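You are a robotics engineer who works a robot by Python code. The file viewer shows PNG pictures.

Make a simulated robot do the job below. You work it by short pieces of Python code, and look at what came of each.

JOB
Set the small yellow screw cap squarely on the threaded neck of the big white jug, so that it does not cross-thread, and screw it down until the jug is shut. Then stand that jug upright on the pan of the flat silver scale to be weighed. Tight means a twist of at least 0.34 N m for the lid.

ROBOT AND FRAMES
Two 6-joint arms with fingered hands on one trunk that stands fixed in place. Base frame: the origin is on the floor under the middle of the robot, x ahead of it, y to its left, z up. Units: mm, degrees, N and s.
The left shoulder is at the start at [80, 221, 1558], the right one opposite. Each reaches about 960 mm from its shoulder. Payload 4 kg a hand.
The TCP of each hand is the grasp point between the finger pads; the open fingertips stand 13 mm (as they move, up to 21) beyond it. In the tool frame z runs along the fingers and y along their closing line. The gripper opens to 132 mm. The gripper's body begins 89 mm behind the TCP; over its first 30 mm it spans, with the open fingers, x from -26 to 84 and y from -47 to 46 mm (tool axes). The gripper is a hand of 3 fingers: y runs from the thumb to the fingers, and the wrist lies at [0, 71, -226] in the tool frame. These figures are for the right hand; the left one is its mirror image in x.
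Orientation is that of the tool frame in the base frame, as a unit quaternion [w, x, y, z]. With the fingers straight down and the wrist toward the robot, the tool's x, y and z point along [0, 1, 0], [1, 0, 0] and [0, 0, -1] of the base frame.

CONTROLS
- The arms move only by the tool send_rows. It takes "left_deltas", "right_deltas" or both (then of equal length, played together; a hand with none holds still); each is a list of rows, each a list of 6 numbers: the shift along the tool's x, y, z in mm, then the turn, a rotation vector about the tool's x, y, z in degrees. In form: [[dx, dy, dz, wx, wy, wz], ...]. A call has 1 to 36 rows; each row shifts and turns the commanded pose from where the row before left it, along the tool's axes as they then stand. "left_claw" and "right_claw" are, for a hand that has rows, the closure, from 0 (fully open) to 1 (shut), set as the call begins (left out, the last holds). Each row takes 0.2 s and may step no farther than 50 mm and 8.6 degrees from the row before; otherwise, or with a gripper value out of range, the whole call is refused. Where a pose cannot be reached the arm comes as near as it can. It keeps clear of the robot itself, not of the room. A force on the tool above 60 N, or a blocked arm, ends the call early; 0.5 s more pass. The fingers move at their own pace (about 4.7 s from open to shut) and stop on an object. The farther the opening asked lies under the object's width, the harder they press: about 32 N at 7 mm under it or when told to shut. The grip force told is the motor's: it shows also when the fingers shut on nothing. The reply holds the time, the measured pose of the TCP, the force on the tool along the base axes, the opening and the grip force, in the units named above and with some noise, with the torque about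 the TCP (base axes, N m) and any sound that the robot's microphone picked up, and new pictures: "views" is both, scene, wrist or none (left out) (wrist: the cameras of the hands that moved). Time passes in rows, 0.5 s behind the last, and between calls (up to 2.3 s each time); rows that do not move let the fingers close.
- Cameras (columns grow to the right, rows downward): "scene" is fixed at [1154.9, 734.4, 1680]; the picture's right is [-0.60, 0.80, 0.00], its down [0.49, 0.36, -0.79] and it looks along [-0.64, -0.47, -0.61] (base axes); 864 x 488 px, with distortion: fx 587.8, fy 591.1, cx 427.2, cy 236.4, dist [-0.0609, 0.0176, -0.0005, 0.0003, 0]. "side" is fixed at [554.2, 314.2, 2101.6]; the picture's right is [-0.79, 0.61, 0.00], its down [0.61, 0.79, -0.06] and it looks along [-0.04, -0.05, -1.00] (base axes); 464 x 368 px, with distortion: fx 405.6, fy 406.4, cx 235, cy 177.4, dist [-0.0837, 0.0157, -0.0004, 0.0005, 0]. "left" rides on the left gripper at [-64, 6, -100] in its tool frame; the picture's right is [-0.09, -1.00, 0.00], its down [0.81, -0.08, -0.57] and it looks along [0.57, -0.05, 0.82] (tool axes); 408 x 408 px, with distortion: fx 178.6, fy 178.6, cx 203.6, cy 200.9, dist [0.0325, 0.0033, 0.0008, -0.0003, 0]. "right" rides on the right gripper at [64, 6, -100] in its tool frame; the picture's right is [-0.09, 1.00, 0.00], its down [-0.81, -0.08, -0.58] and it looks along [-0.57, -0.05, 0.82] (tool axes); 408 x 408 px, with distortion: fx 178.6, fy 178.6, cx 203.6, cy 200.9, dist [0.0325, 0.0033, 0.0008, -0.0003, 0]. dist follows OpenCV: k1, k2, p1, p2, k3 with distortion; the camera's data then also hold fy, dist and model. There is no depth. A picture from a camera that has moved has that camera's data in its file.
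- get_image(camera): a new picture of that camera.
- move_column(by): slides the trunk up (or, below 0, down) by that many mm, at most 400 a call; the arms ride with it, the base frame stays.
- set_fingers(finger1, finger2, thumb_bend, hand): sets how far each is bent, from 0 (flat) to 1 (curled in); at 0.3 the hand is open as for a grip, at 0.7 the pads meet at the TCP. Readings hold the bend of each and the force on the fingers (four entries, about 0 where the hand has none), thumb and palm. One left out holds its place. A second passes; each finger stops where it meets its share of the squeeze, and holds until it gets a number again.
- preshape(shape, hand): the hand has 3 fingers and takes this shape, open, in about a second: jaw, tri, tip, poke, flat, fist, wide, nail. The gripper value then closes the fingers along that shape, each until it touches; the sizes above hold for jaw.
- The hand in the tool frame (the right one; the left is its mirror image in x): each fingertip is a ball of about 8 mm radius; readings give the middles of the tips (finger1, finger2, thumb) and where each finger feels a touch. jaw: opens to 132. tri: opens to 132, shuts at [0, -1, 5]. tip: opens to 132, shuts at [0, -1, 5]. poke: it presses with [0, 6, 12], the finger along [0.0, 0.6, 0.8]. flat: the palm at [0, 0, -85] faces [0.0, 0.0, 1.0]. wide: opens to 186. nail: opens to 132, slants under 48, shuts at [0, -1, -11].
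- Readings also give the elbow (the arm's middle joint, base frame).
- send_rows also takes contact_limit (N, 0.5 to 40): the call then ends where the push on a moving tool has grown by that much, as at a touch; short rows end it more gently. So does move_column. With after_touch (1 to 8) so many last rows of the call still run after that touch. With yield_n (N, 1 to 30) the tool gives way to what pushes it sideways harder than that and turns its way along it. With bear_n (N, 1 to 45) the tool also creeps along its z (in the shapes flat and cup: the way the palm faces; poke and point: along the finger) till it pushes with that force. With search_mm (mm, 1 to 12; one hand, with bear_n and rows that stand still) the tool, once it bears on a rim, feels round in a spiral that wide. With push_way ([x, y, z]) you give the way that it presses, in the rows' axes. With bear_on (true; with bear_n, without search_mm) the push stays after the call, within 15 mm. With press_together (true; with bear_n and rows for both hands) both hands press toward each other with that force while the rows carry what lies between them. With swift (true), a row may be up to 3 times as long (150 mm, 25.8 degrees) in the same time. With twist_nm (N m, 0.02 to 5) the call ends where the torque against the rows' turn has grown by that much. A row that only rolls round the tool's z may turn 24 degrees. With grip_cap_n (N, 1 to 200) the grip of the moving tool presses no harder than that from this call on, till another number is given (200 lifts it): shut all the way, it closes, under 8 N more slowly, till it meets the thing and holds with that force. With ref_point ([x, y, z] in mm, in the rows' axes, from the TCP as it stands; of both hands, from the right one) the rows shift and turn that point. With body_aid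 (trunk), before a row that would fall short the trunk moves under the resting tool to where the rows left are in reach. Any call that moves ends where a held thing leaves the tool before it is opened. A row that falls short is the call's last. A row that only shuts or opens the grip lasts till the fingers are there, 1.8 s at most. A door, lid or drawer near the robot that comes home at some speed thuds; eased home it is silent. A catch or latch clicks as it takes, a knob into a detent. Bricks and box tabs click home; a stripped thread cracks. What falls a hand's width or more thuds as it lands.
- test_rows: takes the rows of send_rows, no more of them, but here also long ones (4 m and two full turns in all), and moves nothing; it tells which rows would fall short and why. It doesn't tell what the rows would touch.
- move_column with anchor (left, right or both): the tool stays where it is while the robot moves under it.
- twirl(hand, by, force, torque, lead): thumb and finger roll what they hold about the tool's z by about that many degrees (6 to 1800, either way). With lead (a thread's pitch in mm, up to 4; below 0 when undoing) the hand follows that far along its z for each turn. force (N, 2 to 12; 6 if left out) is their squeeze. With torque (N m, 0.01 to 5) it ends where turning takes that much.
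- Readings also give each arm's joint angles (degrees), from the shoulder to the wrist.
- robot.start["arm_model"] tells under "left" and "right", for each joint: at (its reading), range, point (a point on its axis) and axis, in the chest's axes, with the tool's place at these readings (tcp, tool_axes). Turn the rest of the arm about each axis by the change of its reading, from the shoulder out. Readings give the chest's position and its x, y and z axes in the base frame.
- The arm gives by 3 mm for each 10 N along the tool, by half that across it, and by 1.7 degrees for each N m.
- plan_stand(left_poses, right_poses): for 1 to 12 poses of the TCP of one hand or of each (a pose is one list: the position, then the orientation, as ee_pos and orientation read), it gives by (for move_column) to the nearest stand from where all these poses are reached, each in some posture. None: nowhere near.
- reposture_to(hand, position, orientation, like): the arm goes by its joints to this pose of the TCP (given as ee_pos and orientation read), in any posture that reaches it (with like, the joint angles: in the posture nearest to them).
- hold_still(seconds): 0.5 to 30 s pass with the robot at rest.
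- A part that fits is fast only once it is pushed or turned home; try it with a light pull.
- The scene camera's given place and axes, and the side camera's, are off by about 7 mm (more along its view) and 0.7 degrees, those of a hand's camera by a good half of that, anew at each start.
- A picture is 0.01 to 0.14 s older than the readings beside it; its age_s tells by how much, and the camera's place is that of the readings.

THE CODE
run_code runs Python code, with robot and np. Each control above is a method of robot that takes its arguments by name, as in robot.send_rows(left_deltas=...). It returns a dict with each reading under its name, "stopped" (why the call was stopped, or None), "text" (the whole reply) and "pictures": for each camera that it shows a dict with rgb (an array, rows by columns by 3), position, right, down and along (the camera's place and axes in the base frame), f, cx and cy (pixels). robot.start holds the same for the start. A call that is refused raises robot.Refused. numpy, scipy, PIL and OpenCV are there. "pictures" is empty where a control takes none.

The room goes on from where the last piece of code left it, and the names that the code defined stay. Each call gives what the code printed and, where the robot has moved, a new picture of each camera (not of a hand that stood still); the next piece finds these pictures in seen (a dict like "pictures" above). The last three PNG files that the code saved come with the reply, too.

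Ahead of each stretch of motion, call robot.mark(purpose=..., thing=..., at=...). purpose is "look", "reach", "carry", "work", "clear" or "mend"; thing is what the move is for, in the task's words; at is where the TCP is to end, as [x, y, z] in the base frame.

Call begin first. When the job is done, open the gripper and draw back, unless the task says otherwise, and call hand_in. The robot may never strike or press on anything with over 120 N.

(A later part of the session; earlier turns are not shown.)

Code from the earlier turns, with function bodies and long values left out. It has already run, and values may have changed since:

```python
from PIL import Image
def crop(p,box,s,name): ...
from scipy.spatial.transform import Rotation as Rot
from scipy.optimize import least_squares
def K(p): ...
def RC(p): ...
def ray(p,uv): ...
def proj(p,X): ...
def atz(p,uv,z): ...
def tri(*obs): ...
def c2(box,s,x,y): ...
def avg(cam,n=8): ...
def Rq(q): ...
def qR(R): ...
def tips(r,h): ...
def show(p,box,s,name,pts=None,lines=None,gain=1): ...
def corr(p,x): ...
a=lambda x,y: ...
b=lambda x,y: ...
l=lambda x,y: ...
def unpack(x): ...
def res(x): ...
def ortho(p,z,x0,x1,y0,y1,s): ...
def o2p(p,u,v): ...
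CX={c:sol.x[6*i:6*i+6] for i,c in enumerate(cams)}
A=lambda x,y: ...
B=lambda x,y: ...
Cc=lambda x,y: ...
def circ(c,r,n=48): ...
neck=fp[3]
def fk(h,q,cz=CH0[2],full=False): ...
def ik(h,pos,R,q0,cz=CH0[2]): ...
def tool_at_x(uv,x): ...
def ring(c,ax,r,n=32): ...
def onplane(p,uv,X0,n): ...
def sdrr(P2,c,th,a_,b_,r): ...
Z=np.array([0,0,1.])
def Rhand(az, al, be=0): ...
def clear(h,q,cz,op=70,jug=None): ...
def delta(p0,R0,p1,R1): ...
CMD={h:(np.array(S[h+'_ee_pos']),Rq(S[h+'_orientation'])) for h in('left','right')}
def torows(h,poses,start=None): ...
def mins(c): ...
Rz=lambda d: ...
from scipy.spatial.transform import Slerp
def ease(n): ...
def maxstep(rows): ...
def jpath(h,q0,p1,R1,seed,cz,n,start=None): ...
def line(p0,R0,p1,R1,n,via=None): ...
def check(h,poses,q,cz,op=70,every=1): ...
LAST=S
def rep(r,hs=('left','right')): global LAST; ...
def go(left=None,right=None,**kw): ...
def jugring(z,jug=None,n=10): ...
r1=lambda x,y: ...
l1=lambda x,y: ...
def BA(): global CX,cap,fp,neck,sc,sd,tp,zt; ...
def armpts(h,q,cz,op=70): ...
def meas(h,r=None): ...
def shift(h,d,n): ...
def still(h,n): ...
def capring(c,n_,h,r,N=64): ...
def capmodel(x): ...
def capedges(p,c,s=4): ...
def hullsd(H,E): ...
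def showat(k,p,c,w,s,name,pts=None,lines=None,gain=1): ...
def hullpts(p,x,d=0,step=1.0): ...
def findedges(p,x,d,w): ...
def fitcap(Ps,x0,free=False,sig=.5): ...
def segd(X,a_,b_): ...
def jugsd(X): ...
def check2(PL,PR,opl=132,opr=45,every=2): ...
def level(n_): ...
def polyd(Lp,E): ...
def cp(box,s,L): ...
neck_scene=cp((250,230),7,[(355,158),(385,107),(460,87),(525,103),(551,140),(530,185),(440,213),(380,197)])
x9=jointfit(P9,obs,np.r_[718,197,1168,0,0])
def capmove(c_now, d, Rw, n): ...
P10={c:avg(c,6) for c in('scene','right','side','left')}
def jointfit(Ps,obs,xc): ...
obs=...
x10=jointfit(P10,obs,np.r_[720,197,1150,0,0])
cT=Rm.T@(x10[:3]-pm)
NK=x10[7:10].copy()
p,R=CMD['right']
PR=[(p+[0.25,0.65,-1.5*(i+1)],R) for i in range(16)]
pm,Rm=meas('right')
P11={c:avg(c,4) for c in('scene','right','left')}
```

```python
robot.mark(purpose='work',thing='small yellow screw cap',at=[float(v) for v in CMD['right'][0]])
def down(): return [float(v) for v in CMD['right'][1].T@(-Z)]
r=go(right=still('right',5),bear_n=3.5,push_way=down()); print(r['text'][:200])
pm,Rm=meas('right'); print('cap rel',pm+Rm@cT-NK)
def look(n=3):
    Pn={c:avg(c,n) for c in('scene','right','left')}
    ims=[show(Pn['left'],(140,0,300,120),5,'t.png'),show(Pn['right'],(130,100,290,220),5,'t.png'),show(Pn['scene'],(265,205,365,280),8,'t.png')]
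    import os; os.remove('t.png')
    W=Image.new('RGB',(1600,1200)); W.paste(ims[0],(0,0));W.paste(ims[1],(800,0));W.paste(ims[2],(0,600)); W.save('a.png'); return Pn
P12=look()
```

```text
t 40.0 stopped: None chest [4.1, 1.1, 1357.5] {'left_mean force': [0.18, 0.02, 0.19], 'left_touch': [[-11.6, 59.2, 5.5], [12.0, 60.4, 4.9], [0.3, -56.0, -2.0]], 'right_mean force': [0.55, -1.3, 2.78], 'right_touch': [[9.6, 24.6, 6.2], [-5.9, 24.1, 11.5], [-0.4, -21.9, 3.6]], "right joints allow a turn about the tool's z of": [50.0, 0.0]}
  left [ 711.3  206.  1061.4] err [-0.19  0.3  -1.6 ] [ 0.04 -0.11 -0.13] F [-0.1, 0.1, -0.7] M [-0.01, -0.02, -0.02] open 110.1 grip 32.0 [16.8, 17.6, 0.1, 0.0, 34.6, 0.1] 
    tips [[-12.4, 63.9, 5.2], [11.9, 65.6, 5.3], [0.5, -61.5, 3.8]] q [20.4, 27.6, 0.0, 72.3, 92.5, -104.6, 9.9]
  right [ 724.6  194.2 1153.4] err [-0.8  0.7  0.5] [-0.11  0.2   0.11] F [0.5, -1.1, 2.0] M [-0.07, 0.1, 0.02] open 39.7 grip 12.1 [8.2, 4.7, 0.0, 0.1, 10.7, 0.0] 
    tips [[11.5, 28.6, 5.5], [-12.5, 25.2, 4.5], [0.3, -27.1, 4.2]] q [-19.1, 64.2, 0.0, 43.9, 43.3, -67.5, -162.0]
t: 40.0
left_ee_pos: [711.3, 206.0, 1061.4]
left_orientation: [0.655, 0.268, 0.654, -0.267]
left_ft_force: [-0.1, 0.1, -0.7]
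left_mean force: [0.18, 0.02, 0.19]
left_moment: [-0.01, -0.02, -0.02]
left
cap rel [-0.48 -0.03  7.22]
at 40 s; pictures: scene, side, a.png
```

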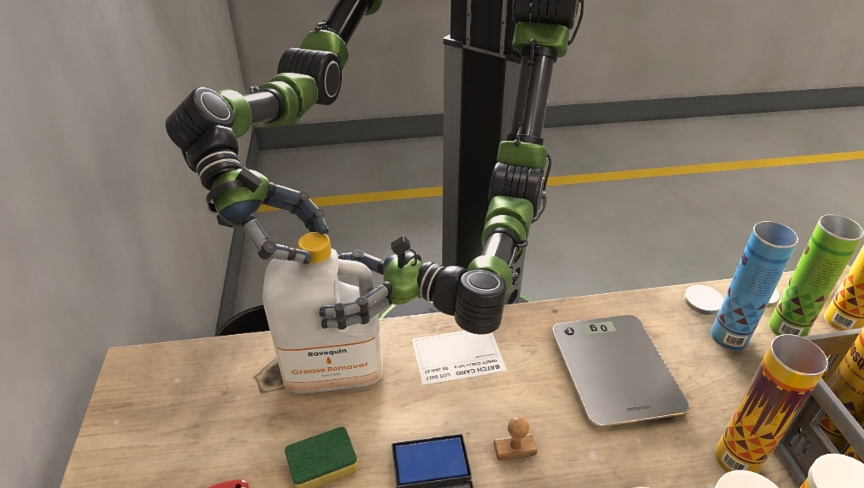

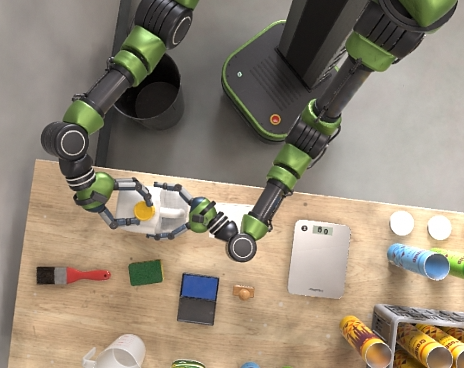

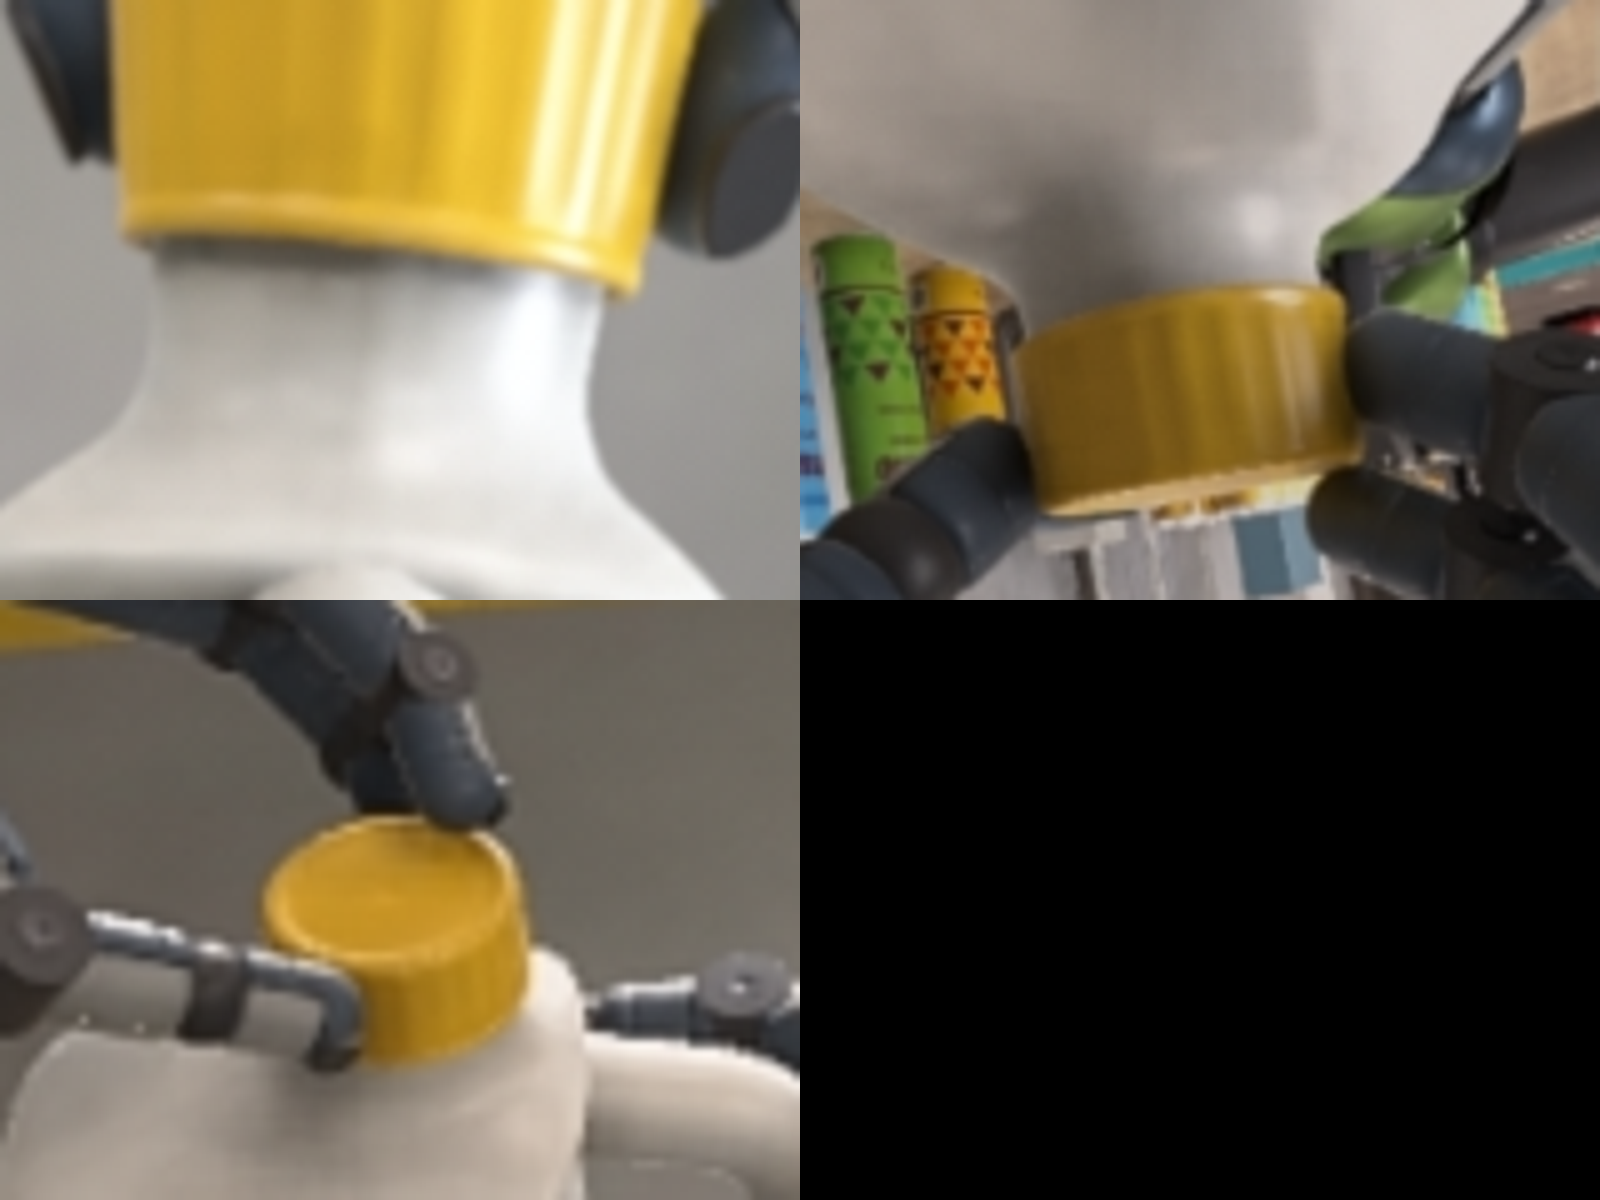

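```python
def turn(ang,n,c=None,dz=0):
    p,R=CMD['right']; c=p+R@cT if c is None else c
    return [(c+Rz(ang*s)@(p-c)+[0,0,dz*s],Rz(ang*s)@R) for s in ease(n)]
CMD['right']=meas('right')
PR=turn(-108,18); check2(still('left',18),PR,115,45,3)
t=robot.test_rows(right_deltas=torows('right',PR))['text']; print(t,maxstep(torows('right',PR)))
if t.startswith('every row'):
    r=go(right=PR,bear_n=3,push_way=down(),twist_nm=0.22)
    pm,Rm=meas('right'); print('cap rel',pm+Rm@cT-NK); P13=look()
```

```text
0 [  20.   28.    0.   71.   92. -105.   10.] 0.0 [ -19.   62.    0.   48.   40.  -67. -158.] 0.0 jug L/R -4.0 -2.0 arms 67.0 table ('fore', 102)
3 [  20.   28.    0.   71.   92. -105.   10.] 0.0 [ -21.   53.    0.   67.   25.  -66. -138.] 0.0 jug L/R -4.0 -2.0 arms 72.0 table ('fore', 102)
6 [  20.   28.    0.   71.   92. -105.   10.] 0.0 [ -26.   46.    0.   81.    2.  -68. -114.] 0.0 jug L/R -4.0 -3.0 arms 72.0 table ('fore', 102)
9 [  20.   28.    0.   71.   92. -105.   10.] 0.0 [-33.  43.   0.  86. -24. -75. -91.] 0.0 jug L/R -4.0 -3.0 arms 67.0 table ('fore', 102)
12 [  20.   28.    0.   71.   92. -105.   10.] 0.0 [-40.  45.   0.  82. -45. -86. -71.] 0.0 jug L/R -4.0 -4.0 arms 51.0 table ('fore', 102)
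15 [  20.   28.    0.   71.   92. -105.   10.] 0.0 [-44.  51.   0.  71. -57. -96. -56.] 0.0 jug L/R -4.0 -4.0 arms 38.0 table ('fore', 102)
17 [  20.   28.    0.   71.   92. -105.   10.] 0.0 [ -45.   54.    0.   64.  -60. -101.  -48.] 0.0 jug L/R -4.0 -4.0 arms 36.0 table ('fore', 102)
every row is in reach
right fingertips at the last pose, as now bent (base frame): [[711.0, 224.0, 1142.0], [725.0, 219.0, 1161.0], [721.0, 167.0, 1147.0]] (np.float64(0.8), np.float64(7.5))
t 44.0 stopped: None chest [3.4, 3.0, 1357.8] {'left_touch': [[-11.5, 59.7, 5.1], [12.2, 59.9, 5.1], [0.4, -56.0, -2.1]], 'right_touch': [[10.4, 24.3, 5.6], [-6.2, 24.2, 12.8], [-0.4, -21.5, 4.2]], "right joints allow a turn about the tool's z of": [50.0, -110.0]}
  left [ 711.3  205.9 1061.4] err [-0.19  0.2  -1.6 ] [-0.09 -0.23 -0.2 ] F [-0.2, -0.7, 0.1] M [0.01, -0.05, -0.06] open 109.7 grip 32.3 [16.3, 17.3, 0.0, 0.0, 35.2, 0.0] 
    tips [[-12.4, 63.9, 5.2], [11.9, 65.6, 5.3], [0.5, -61.5, 3.8]] q [20.2, 27.6, 0.0, 72.3, 92.4, -104.5, 9.9]
  right [ 715.8  196.3 1151.9] err [ 0.64  2.63 -1.5 ] [ 0.36 -0.04 -0.18] F [1.0, 1.9, 3.5] M [0.09, 0.01, 0.09] open 40.7 grip 12.2 [7.6, 5.4, 0.0, 0.1, 8.7, 0.0] 
    tips [[11.5, 28.6, 5.5], [-12.5, 25.2, 4.5], [0.0, -26.6, 3.1]] q [-45.7, 53.7, 0.0, 65.1, -60.2, -101.9, -48.2]
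cap rel [0.18 2.66 5.75]
at 44 s; pictures: scene, right, side, a.png
```

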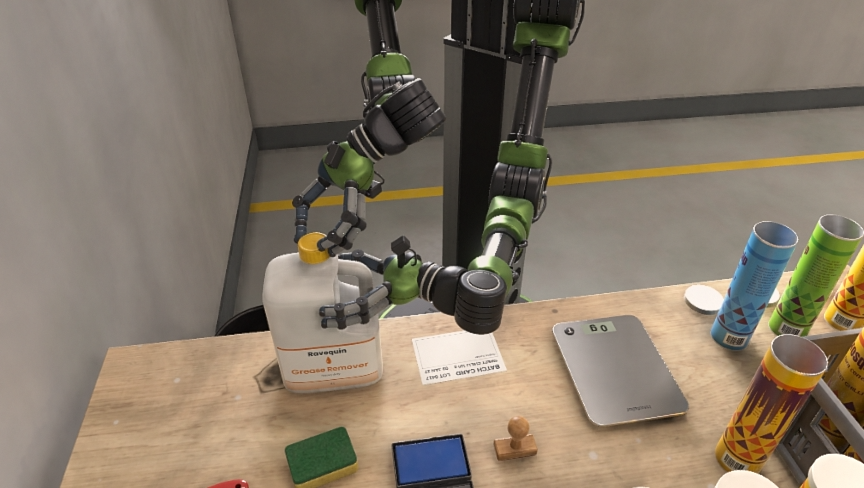

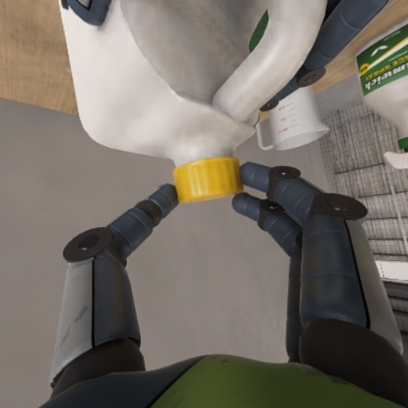

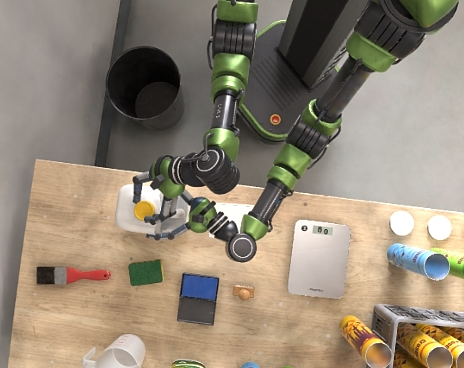

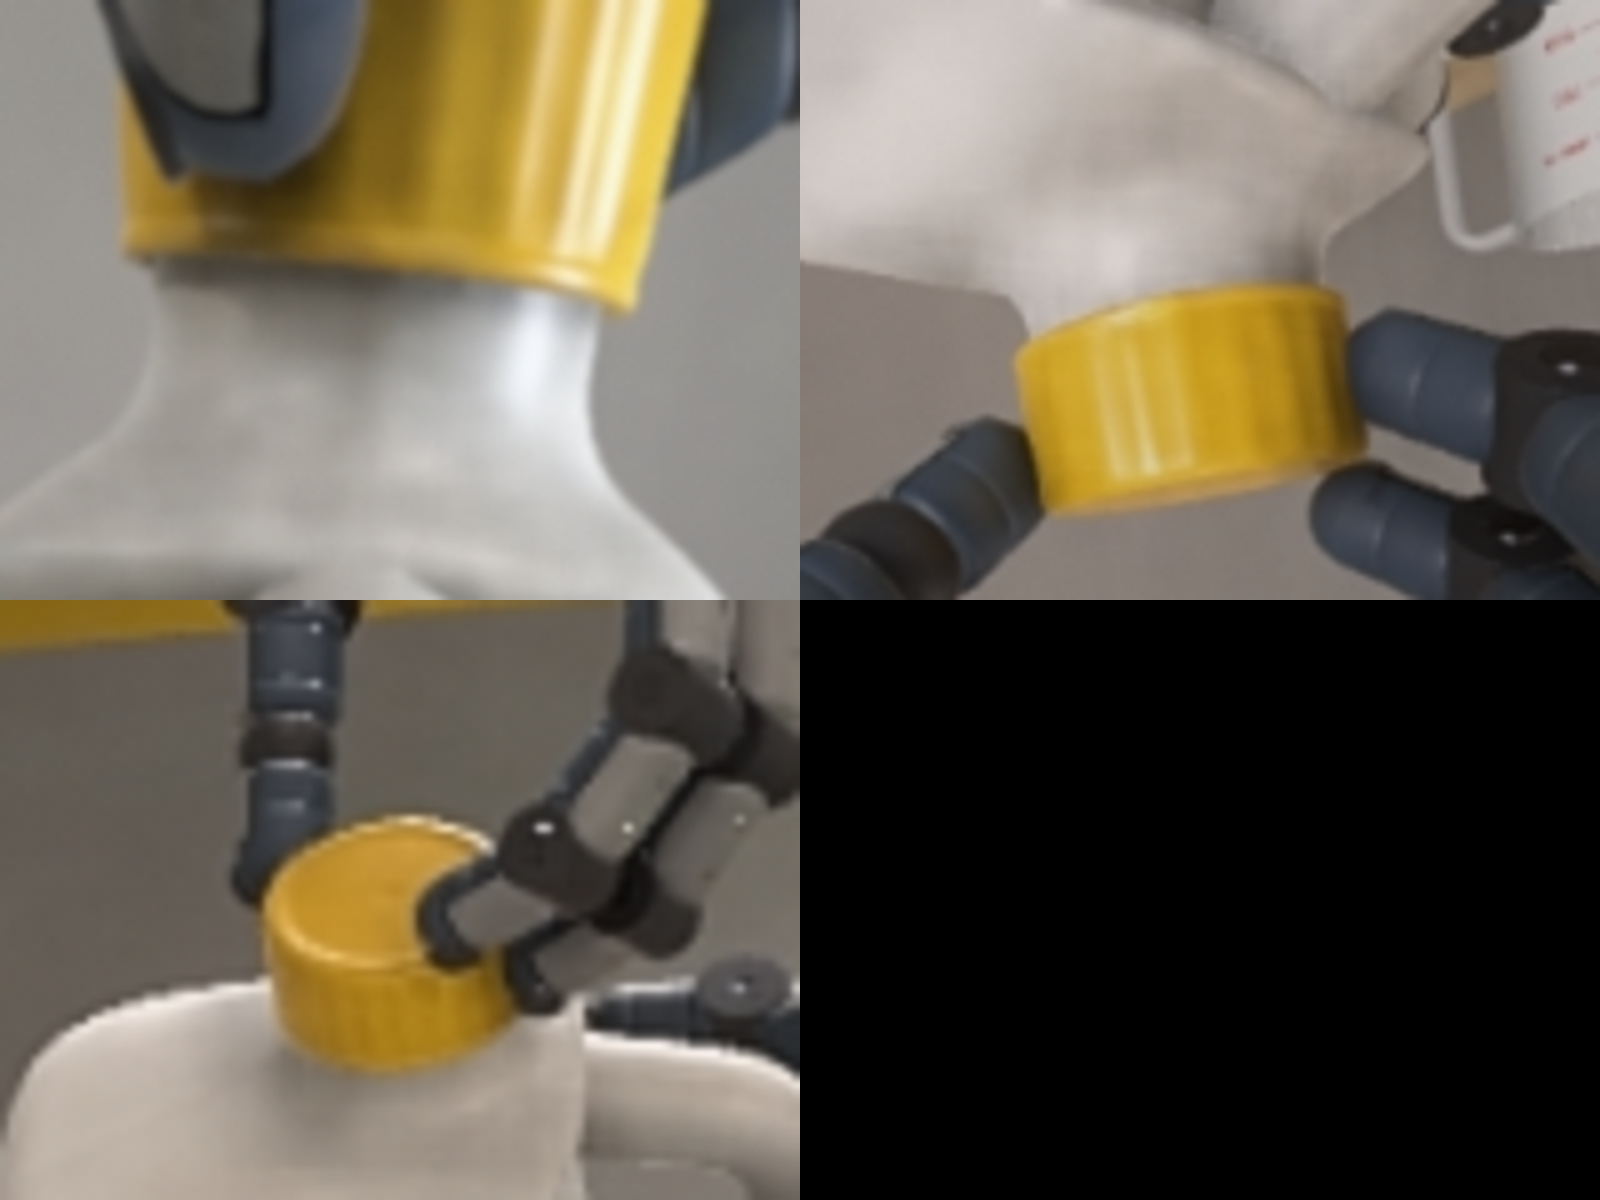

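```python
total=108
pm,Rm=meas('right'); CMD['right']=(pm-[0.5,1.5,0.6],CMD['right'][1])
capc=NK+[-0.2,0.2,5.7]
cT2=np.array([0,1.5,5.0]); AL=28; AZ0=111
R1=Rhand(AZ0,AL,0); p1=capc-R1@cT2
def swing(p1,R1,n):
    # turn about the vertical while blending the tilt and the place
    p0,R0=CMD['right']; az=lambda R:np.degrees(np.arctan2(R[1,1],R[0,1])); da=(az(R1)-az(R0)+180)%360-180
    sl=Slerp([0,1],Rot.from_matrix([R0,Rz(-da)@R1])); c0=p0+R0@cT2; c1=p1+R1@cT2; out=[]
    for s in ease(n):
        s=min(s,1); R=Rz(da*s)@sl(s).as_matrix(); out.append((c0+(c1-c0)*s-R@cT2,R))
    return out
PR=still('right',2)+swing(p1,R1,18); check2(still('left',20),PR,115,66,3)
save=CMD['right']; CMD['right']=PR[-1]; PN=turn(-104,18,capc); CMD['right']=save; check2(still('left',18),PN,115,47,6)
t=robot.test_rows(right_deltas=torows('right',PR+PN[1::2]))['text']; print(t,maxstep(torows('right',PR)))
if t.startswith('every row'):
    robot.mark(purpose='work',thing='small yellow screw cap',at=[float(v) for v in p1])
    r=go(right=PR,right_claw=0.5)
    pm,Rm=meas('right'); print('grip centre rel',pm+Rm@cT2-capc); P14=look()
    x14=fitcap({'right':P14['right']},np.r_[capc,0,0]); print(Rm.T@(x14[:3]-pm))
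    x14=fitcap({k:P14[k] for k in('scene','right')},np.r_[capc,0,0],True); print(Rm.T@(x14[:3]-pm))
```

```text
0 [  20.   28.    0.   71.   92. -105.   10.] 0.0 [ -46.   54.    0.   64.  -60. -101.  -48.] 0.0 jug L/R -4.0 7.0 arms 34.0 table ('fore', 102)
3 [  20.   28.    0.   71.   92. -105.   10.] 0.0 [-44.  52.   0.  70. -56. -97. -56.] 0.0 jug L/R -4.0 7.0 arms 36.0 table ('fore', 102)
6 [  20.   28.    0.   71.   92. -105.   10.] 0.0 [-40.  49.   0.  77. -45. -89. -74.] 0.0 jug L/R -4.0 8.0 arms 47.0 table ('fore', 102)
9 [  20.   28.    0.   71.   92. -105.   10.] 0.0 [-34.  49.   0.  79. -28. -82. -96.] 0.0 jug L/R -4.0 8.0 arms 56.0 table ('fore', 102)
12 [  20.   28.    0.   71.   92. -105.   10.] 0.0 [ -30.   52.    0.   74.   -9.  -76. -120.] 0.0 jug L/R -4.0 8.0 arms 57.0 table ('fore', 102)
15 [  20.   28.    0.   71.   92. -105.   10.] 0.0 [ -27.   58.    0.   64.    6.  -73. -142.] 0.0 jug L/R -4.0 8.0 arms 62.0 table ('fore', 102)
18 [  20.   28.    0.   71.   92. -105.   10.] 0.0 [ -26.   63.    0.   54.   17.  -72. -160.] 0.0 jug L/R -4.0 9.0 arms 60.0 table ('fore', 102)
19 [  20.   28.    0.   71.   92. -105.   10.] 0.0 [ -25.   65.    0.   51.   19.  -72. -164.] 0.0 jug L/R -4.0 9.0 arms 58.0 table ('fore', 102)
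0 [  20.   28.    0.   71.   92. -105.   10.] 0.0 [ -26.   63.    0.   54.   16.  -72. -160.] 0.0 jug L/R -4.0 -1.0 arms 62.0 table ('fore', 102)
6 [  20.   28.    0.   71.   92. -105.   10.] 0.0 [ -32.   57.    0.   68.  -14.  -79. -124.] 0.0 jug L/R -4.0 -1.0 arms 63.0 table ('fore', 102)
12 [  20.   28.    0.   71.   92. -105.   10.] 0.0 [-39.  61.   0.  59. -44. -96. -86.] 0.0 jug L/R -4.0 -2.0 arms 49.0 table ('fore', 102)
17 [  20.   28.    0.   71.   92. -105.   10.] 0.0 [ -42.   72.    0.   35.  -50. -106.  -60.] 0.0 jug L/R -4.0 -2.0 arms 43.0 table ('fore', 102)
every row is in reach
right fingertips at the last pose, as now bent (base frame): [[707.0, 223.0, 1134.0], [728.0, 222.0, 1147.0], [723.0, 169.0, 1142.0]] (np.float64(0.7), np.float64(7.7))
t 50.2 stopped: None chest [4.4, 1.4, 1357.6] {'left_touch': [[-11.3, 59.2, 5.6], [11.5, 60.6, 4.8], [-0.7, -56.4, -2.1]], "right joints allow a turn about the tool's z of": [60.0, 0.0]}
  left [ 711.4  205.8 1061.4] err [-0.09  0.1  -1.6 ] [ 0.08 -0.03 -0.31] F [0.1, -1.0, 1.1] M [0.05, 0.02, -0.07] open 109.1 grip 32.2 [16.4, 17.4, 0.0, 0.0, 34.6, 0.0] 
    tips [[-12.5, 63.9, 5.3], [11.9, 65.6, 5.3], [0.5, -61.5, 3.8]] q [20.3, 27.6, 0.0, 72.3, 92.5, -104.7, 9.9]
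  right [ 721.   196.8 1145.4] err [-1.21  0.87 -0.13] [ 0.24 -0.16 -0.31] F [-0.7, 0.1, -0.3] M [0.04, 0.0, -0.01] open 65.6 grip 0.0 [0.0, 0.1, 0.0, 0.1, 0.0, 0.1] 
    tips [[11.7, 39.6, 4.6], [-12.1, 41.0, 4.6], [0.7, -42.1, 4.0]] q [-25.6, 63.5, 0.0, 53.8, 18.7, -73.0, -163.2]
grip centre rel [-1.19  0.9  -0.13]
cap [ 720.34  198.42 1142.35    1.02   -0.66] offs [0.01 0.09] n [139] med 0.11
[-0.1   0.06  3.51]
cap [ 720.78  196.99 1143.02   -0.68    1.4    23.12   22.72] offs [ 1.72  0.61 -0.01  0.2 ] n [80, 154] med 0.09
[0.9  0.15 2.22]
at 50 s; pictures: scene, right, side, a.png
```

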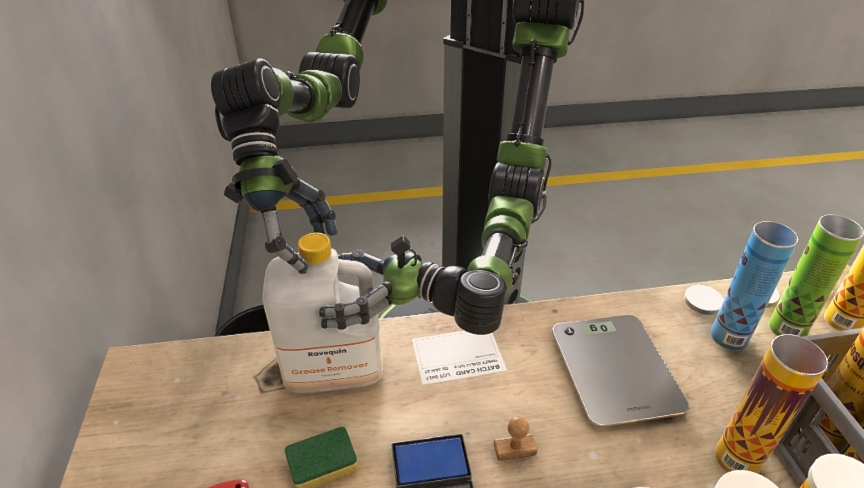

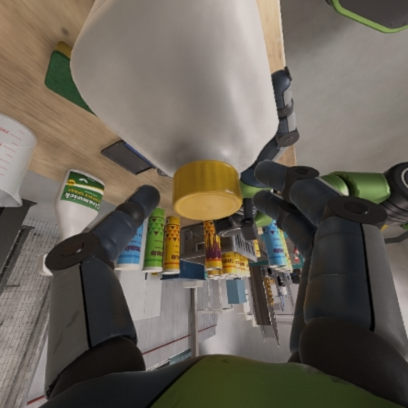

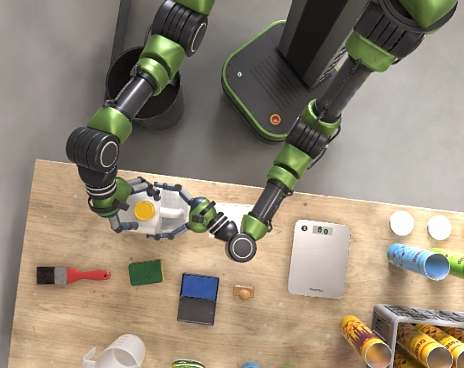

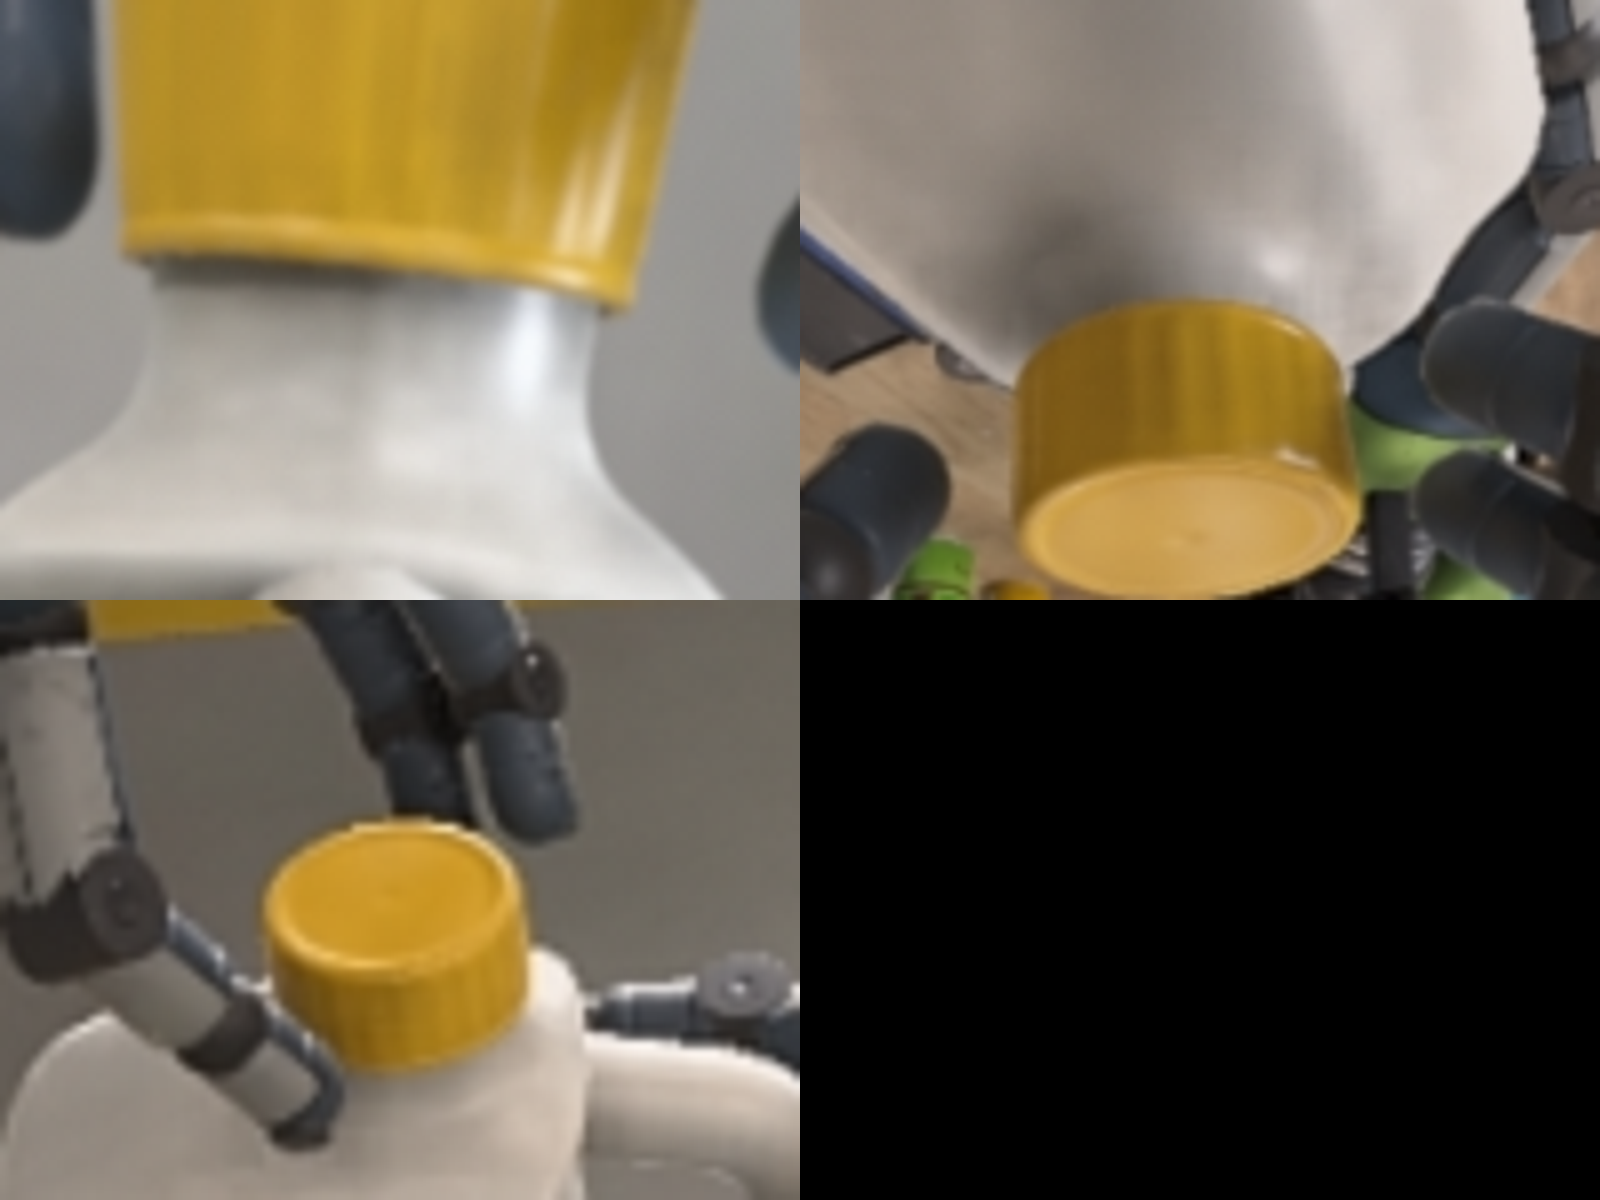

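```python
def azof(R): return np.degrees(np.arctan2(R[1,1],R[0,1]))%360-90
def stroke(ang=-106,n=18,tw=0.25,grip=16):
    global total,capc
    r=go(right=still('right',1),right_claw=0.85,grip_cap_n=grip)
    a0=azof(meas('right')[1]); z0=meas('right')[0][2]
    p,R=CMD['right']; PR=turn(ang,n,p+R@np.array([0,0.8,4.5]),dz=ang/360*4)
    r=go(right=PR,bear_n=3,push_way=down(),twist_nm=tw)
    pm,Rm=meas('right'); total+=a0-azof(Rm); print('turned',a0-azof(Rm),'total',total,'dz',pm[2]-z0,'centre',pm+Rm@cT2-capc)
    p,R=CMD['right']; CMD['right']=(np.array([p[0],p[1],pm[2]-0.6]),R)
    return r
r=stroke(); P15=look()
```

```text
t 51.4 stopped: None chest [4.7, 1.5, 1357.6] {'left_mean force': [-0.29, -0.53, 0.52], 'left_touch': [[-10.2, 59.5, 4.8], [11.9, 59.9, 5.6], [-0.1, -56.2, -1.1]], 'right_mean force': [0.18, 0.0, -0.14], 'right_touch': [[10.0, 22.1, 6.7], [-9.9, 22.6, 4.3], [-1.7, -22.7, 3.7]], "right joints allow a turn about the tool's z of": [60.0, 0.0]}
  left [ 711.5  205.8 1061.4] err [ 0.01  0.1  -1.6 ] [ 0.11  0.04 -0.13] F [-1.4, -0.5, 0.8] M [-0.04, -0.05, -0.05] open 109.0 grip 32.0 [16.5, 17.4, 0.0, 0.1, 34.9, 0.0] 
    tips [[-12.5, 63.9, 5.3], [11.9, 65.6, 5.3], [0.5, -61.5, 3.8]] q [20.3, 27.5, 0.0, 72.4, 92.5, -104.6, 10.0]
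  right [ 722.8  198.  1144.9] err [ 0.59  2.07 -0.63] [-0.   -0.13 -0.28] F [1.3, 0.6, -0.7] M [-0.03, 0.05, -0.06] open 41.6 grip 16.4 [7.0, 7.4, 0.1, 0.1, 15.3, 0.0] 
    tips [[12.1, 27.1, 4.5], [-12.1, 27.3, 5.1], [-0.1, -29.0, 3.5]] q [-25.6, 63.5, 0.0, 53.6, 18.6, -72.9, -163.1]
t 55.6 stopped: None chest [5.0, 4.1, 1358.3] {'left_touch': [[-10.2, 59.4, 4.9], [12.0, 59.8, 5.0], [0.0, -56.3, -3.3]], 'right_touch': [[10.7, 21.8, 4.5], [-8.8, 23.0, 4.3], [-1.2, -22.8, 4.4]], "right joints allow a turn about the tool's z of": [10.0, -110.0]}
  left [ 711.4  205.7 1061.4] err [-0.09 -0.   -1.6 ] [ 0.11  0.04 -0.13] F [0.2, 0.2, 0.2] M [-0.03, -0.02, -0.06] open 109.0 grip 32.0 [16.5, 17.4, 0.0, 0.0, 34.9, 0.1] 
    tips [[-12.5, 63.9, 5.3], [11.9, 65.6, 5.3], [0.5, -61.5, 3.8]] q [20.3, 27.6, 0.0, 72.3, 92.5, -104.5, 9.9]
  right [ 718.6  197.8 1143.1] err [-0.07  1.16 -1.25] [ 0.21 -0.37 -0.11] F [1.8, 1.2, 2.6] M [0.03, 0.02, 0.07] open 41.9 grip 15.5 [8.3, 8.9, 0.1, 0.0, 15.2, 0.0] 
    tips [[12.5, 26.8, 4.3], [-12.1, 27.3, 5.1], [-0.1, -29.0, 3.5]] q [-42.4, 72.3, 0.0, 34.9, -49.8, -107.2, -57.4]
turned 105.83088067553467 total 213.83088067553467 dz -1.800000000000182 centre [ 0.87  1.92 -2.41]
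at 56 s; pictures: scene, right, side, a.png
```

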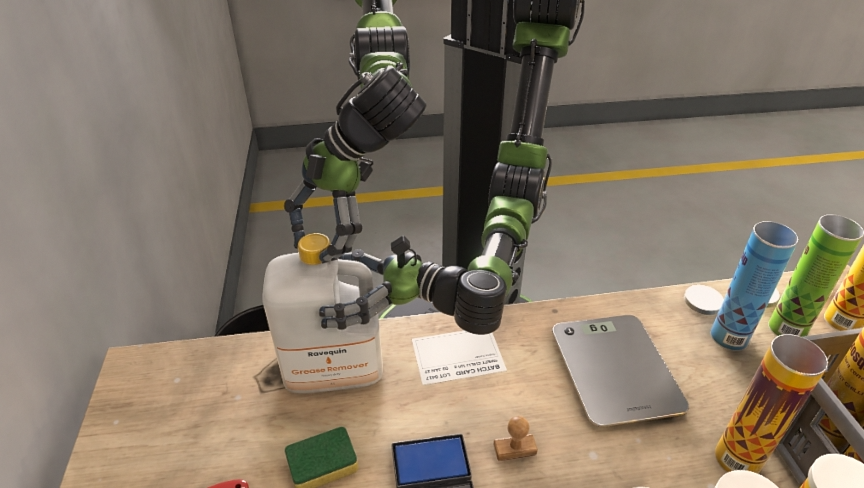

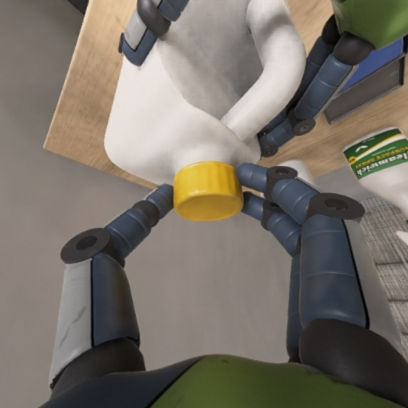

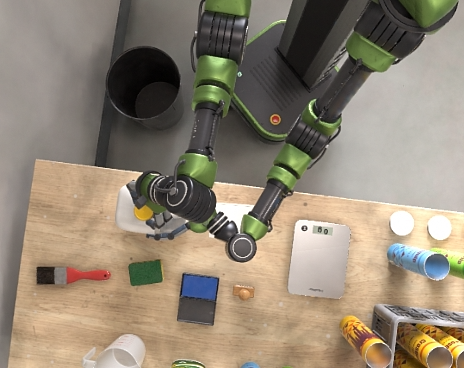

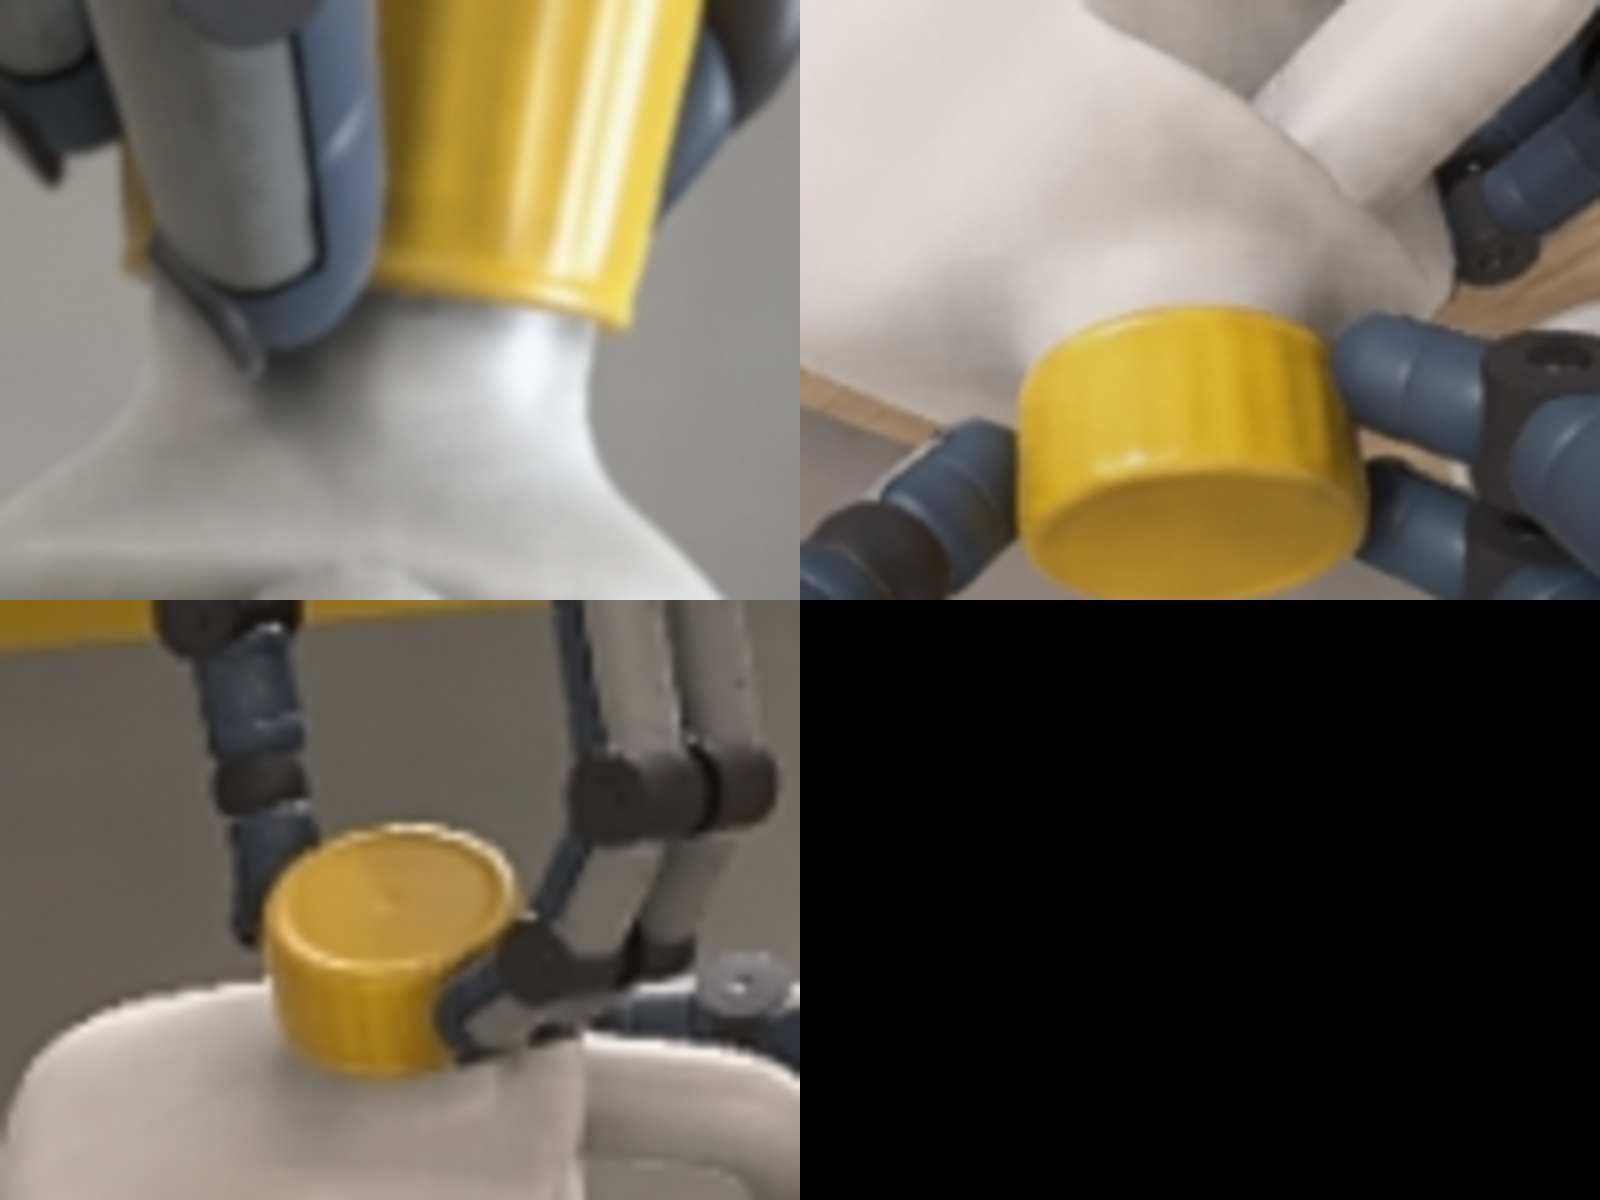

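```python
def back(dz=0.8):
    p,R=CMD['right']; ang=AZ0-azof(R); n=max(4,int(np.ceil(ang/6.2)))
    PR=still('right',2)+turn(ang,n,p+R@np.array([0,0.8,4.5]),dz=dz)
    r=go(right=PR,right_claw=0.54)
    pm,Rm=meas('right'); x=fitcap({'right':avg('right',3)},np.r_[pm+Rm@cT2,0,0]); ct=Rm.T@(x[:3]-pm); print('cap in tool',ct); return r,ct
robot.mark(purpose='work',thing='small yellow screw cap',at=[float(v) for v in CMD['right'][0]])
r,ct=back()
if not r['stopped'] and np.linalg.norm(ct-[0,0.8,4.5])<3.5:
    r=stroke()
P16=look()
```

```text
t 61.1 stopped: None chest [5.0, 2.1, 1356.8] {'left_touch': [[-10.8, 59.5, 4.9], [12.4, 60.5, 4.9], [-0.3, -56.1, -1.8]], "right joints allow a turn about the tool's z of": [60.0, 0.0]}
  left [ 711.4  205.7 1061.4] err [-0.09 -0.   -1.6 ] [ 0.11  0.04 -0.13] F [0.0, -1.8, 0.0] M [0.0, -0.02, -0.02] open 109.0 grip 32.1 [16.7, 17.4, 0.0, 0.0, 34.7, 0.0] 
    tips [[-12.5, 63.9, 5.3], [11.9, 65.6, 5.3], [0.5, -61.5, 3.8]] q [20.3, 27.6, 0.0, 72.3, 92.5, -104.6, 9.9]
  right [ 721.1  194.6 1142.5] err [-1.11 -1.33 -0.8 ] [-0.01 -0.19 -0.06] F [0.2, -0.2, 0.2] M [-0.01, 0.01, 0.01] open 60.3 grip 0.0 [0.1, 0.0, 0.1, 0.0, 0.0, 0.0] 
    tips [[11.8, 38.1, 6.1], [-12.5, 38.4, 4.7], [-0.2, -39.6, 4.4]] q [-25.5, 63.0, 0.0, 54.4, 18.7, -73.0, -163.3]
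cap [ 718.19  197.53 1140.15    0.83   -1.25] offs [-0.11  0.05] n [127] med 0.13
cap in tool [-2.23  1.67  3.84]
t 62.2 stopped: None chest [5.4, 2.3, 1356.7] {'left_mean force': [-0.54, -0.8, 0.54], 'left_touch': [[-10.8, 58.5, 4.5], [12.7, 60.7, 5.3], [0.3, -56.4, -3.0]], 'right_mean force': [1.02, 0.57, 0.2], 'right_touch': [[10.1, 21.7, 5.8], [-11.0, 21.8, 5.0], [-1.2, -24.5, 4.0]], "right joints allow a turn about the tool's z of": [60.0, 0.0]}
  left [ 711.4  205.7 1061.4] err [-0.09 -0.   -1.6 ] [ 0.11  0.04 -0.13] F [-1.8, -1.2, 1.4] M [0.05, -0.04, -0.06] open 109.1 grip 31.7 [16.2, 17.1, 0.1, 0.0, 35.4, 0.0] 
    tips [[-12.5, 63.9, 5.3], [11.9, 65.6, 5.3], [0.5, -61.5, 3.8]] q [20.3, 27.5, 0.0, 72.5, 92.6, -104.6, 10.0]
  right [ 721.7  194.  1141.8] err [-0.51 -1.93 -1.5 ] [ 0.   -0.17 -0.12] F [2.3, 1.1, 0.0] M [0.0, 0.02, -0.02] open 40.3 grip 16.4 [5.8, 7.2, 0.1, 0.0, 15.6, 0.1] 
    tips [[12.4, 26.0, 5.5], [-11.5, 27.1, 4.9], [-0.2, -29.9, 3.6]] q [-25.5, 63.0, 0.0, 54.3, 18.6, -72.9, -163.2]
t 64.6 stopped: stopped in row 10 (right hand): the torque grew by the amount asked; the commanded pose is now the measured one chest [4.8, 2.0, 1356.7] {'left_touch': [[-11.2, 59.5, 4.7], [12.8, 60.3, 4.4], [0.0, -56.4, -1.7]], 'right_touch': [[10.3, 21.4, 6.0], [-10.9, 21.6, 5.7], [-1.1, -22.7, 3.7]], "right joints allow a turn about the tool's z of": [80.0, -50.0], 'stopped in row 10 (right hand)': 'the torque grew by the amount asked; the commanded pose is now the measured one'}
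  left [ 710.4  204.8 1061.9] err [-1.09 -0.9  -1.1 ] [-0.03 -0.08 -0.2 ] F [-0.6, -0.7, -0.2] M [0.02, -0.08, 0.09] open 109.1 grip 31.8 [16.2, 17.6, 0.0, 0.0, 34.8, 0.0] 
    tips [[-12.5, 63.9, 5.3], [11.9, 65.6, 5.3], [0.5, -61.5, 3.8]] q [20.3, 27.6, 0.0, 72.2, 92.6, -104.7, 9.9]
  right [ 718.9  194.1 1141.2] err [0. 0. 0.] [0. 0. 0.] F [1.2, 2.0, 1.7] M [0.0, -0.01, -0.18] open 40.3 grip 15.9 [7.0, 8.4, 0.0, 0.0, 16.0, 0.0] 
    tips [[12.2, 26.8, 5.0], [-11.7, 28.0, 5.1], [-1.1, -29.4, 4.5]] q [-32.6, 55.0, 0.0, 70.6, -17.6, -80.9, -120.2]
turned 41.752868111584405 total 255.58374878711908 dz -0.599999999999909 centre [-1.64 -0.71 -4.3 ]
at 65 s; pictures: scene, right, side, a.png
```

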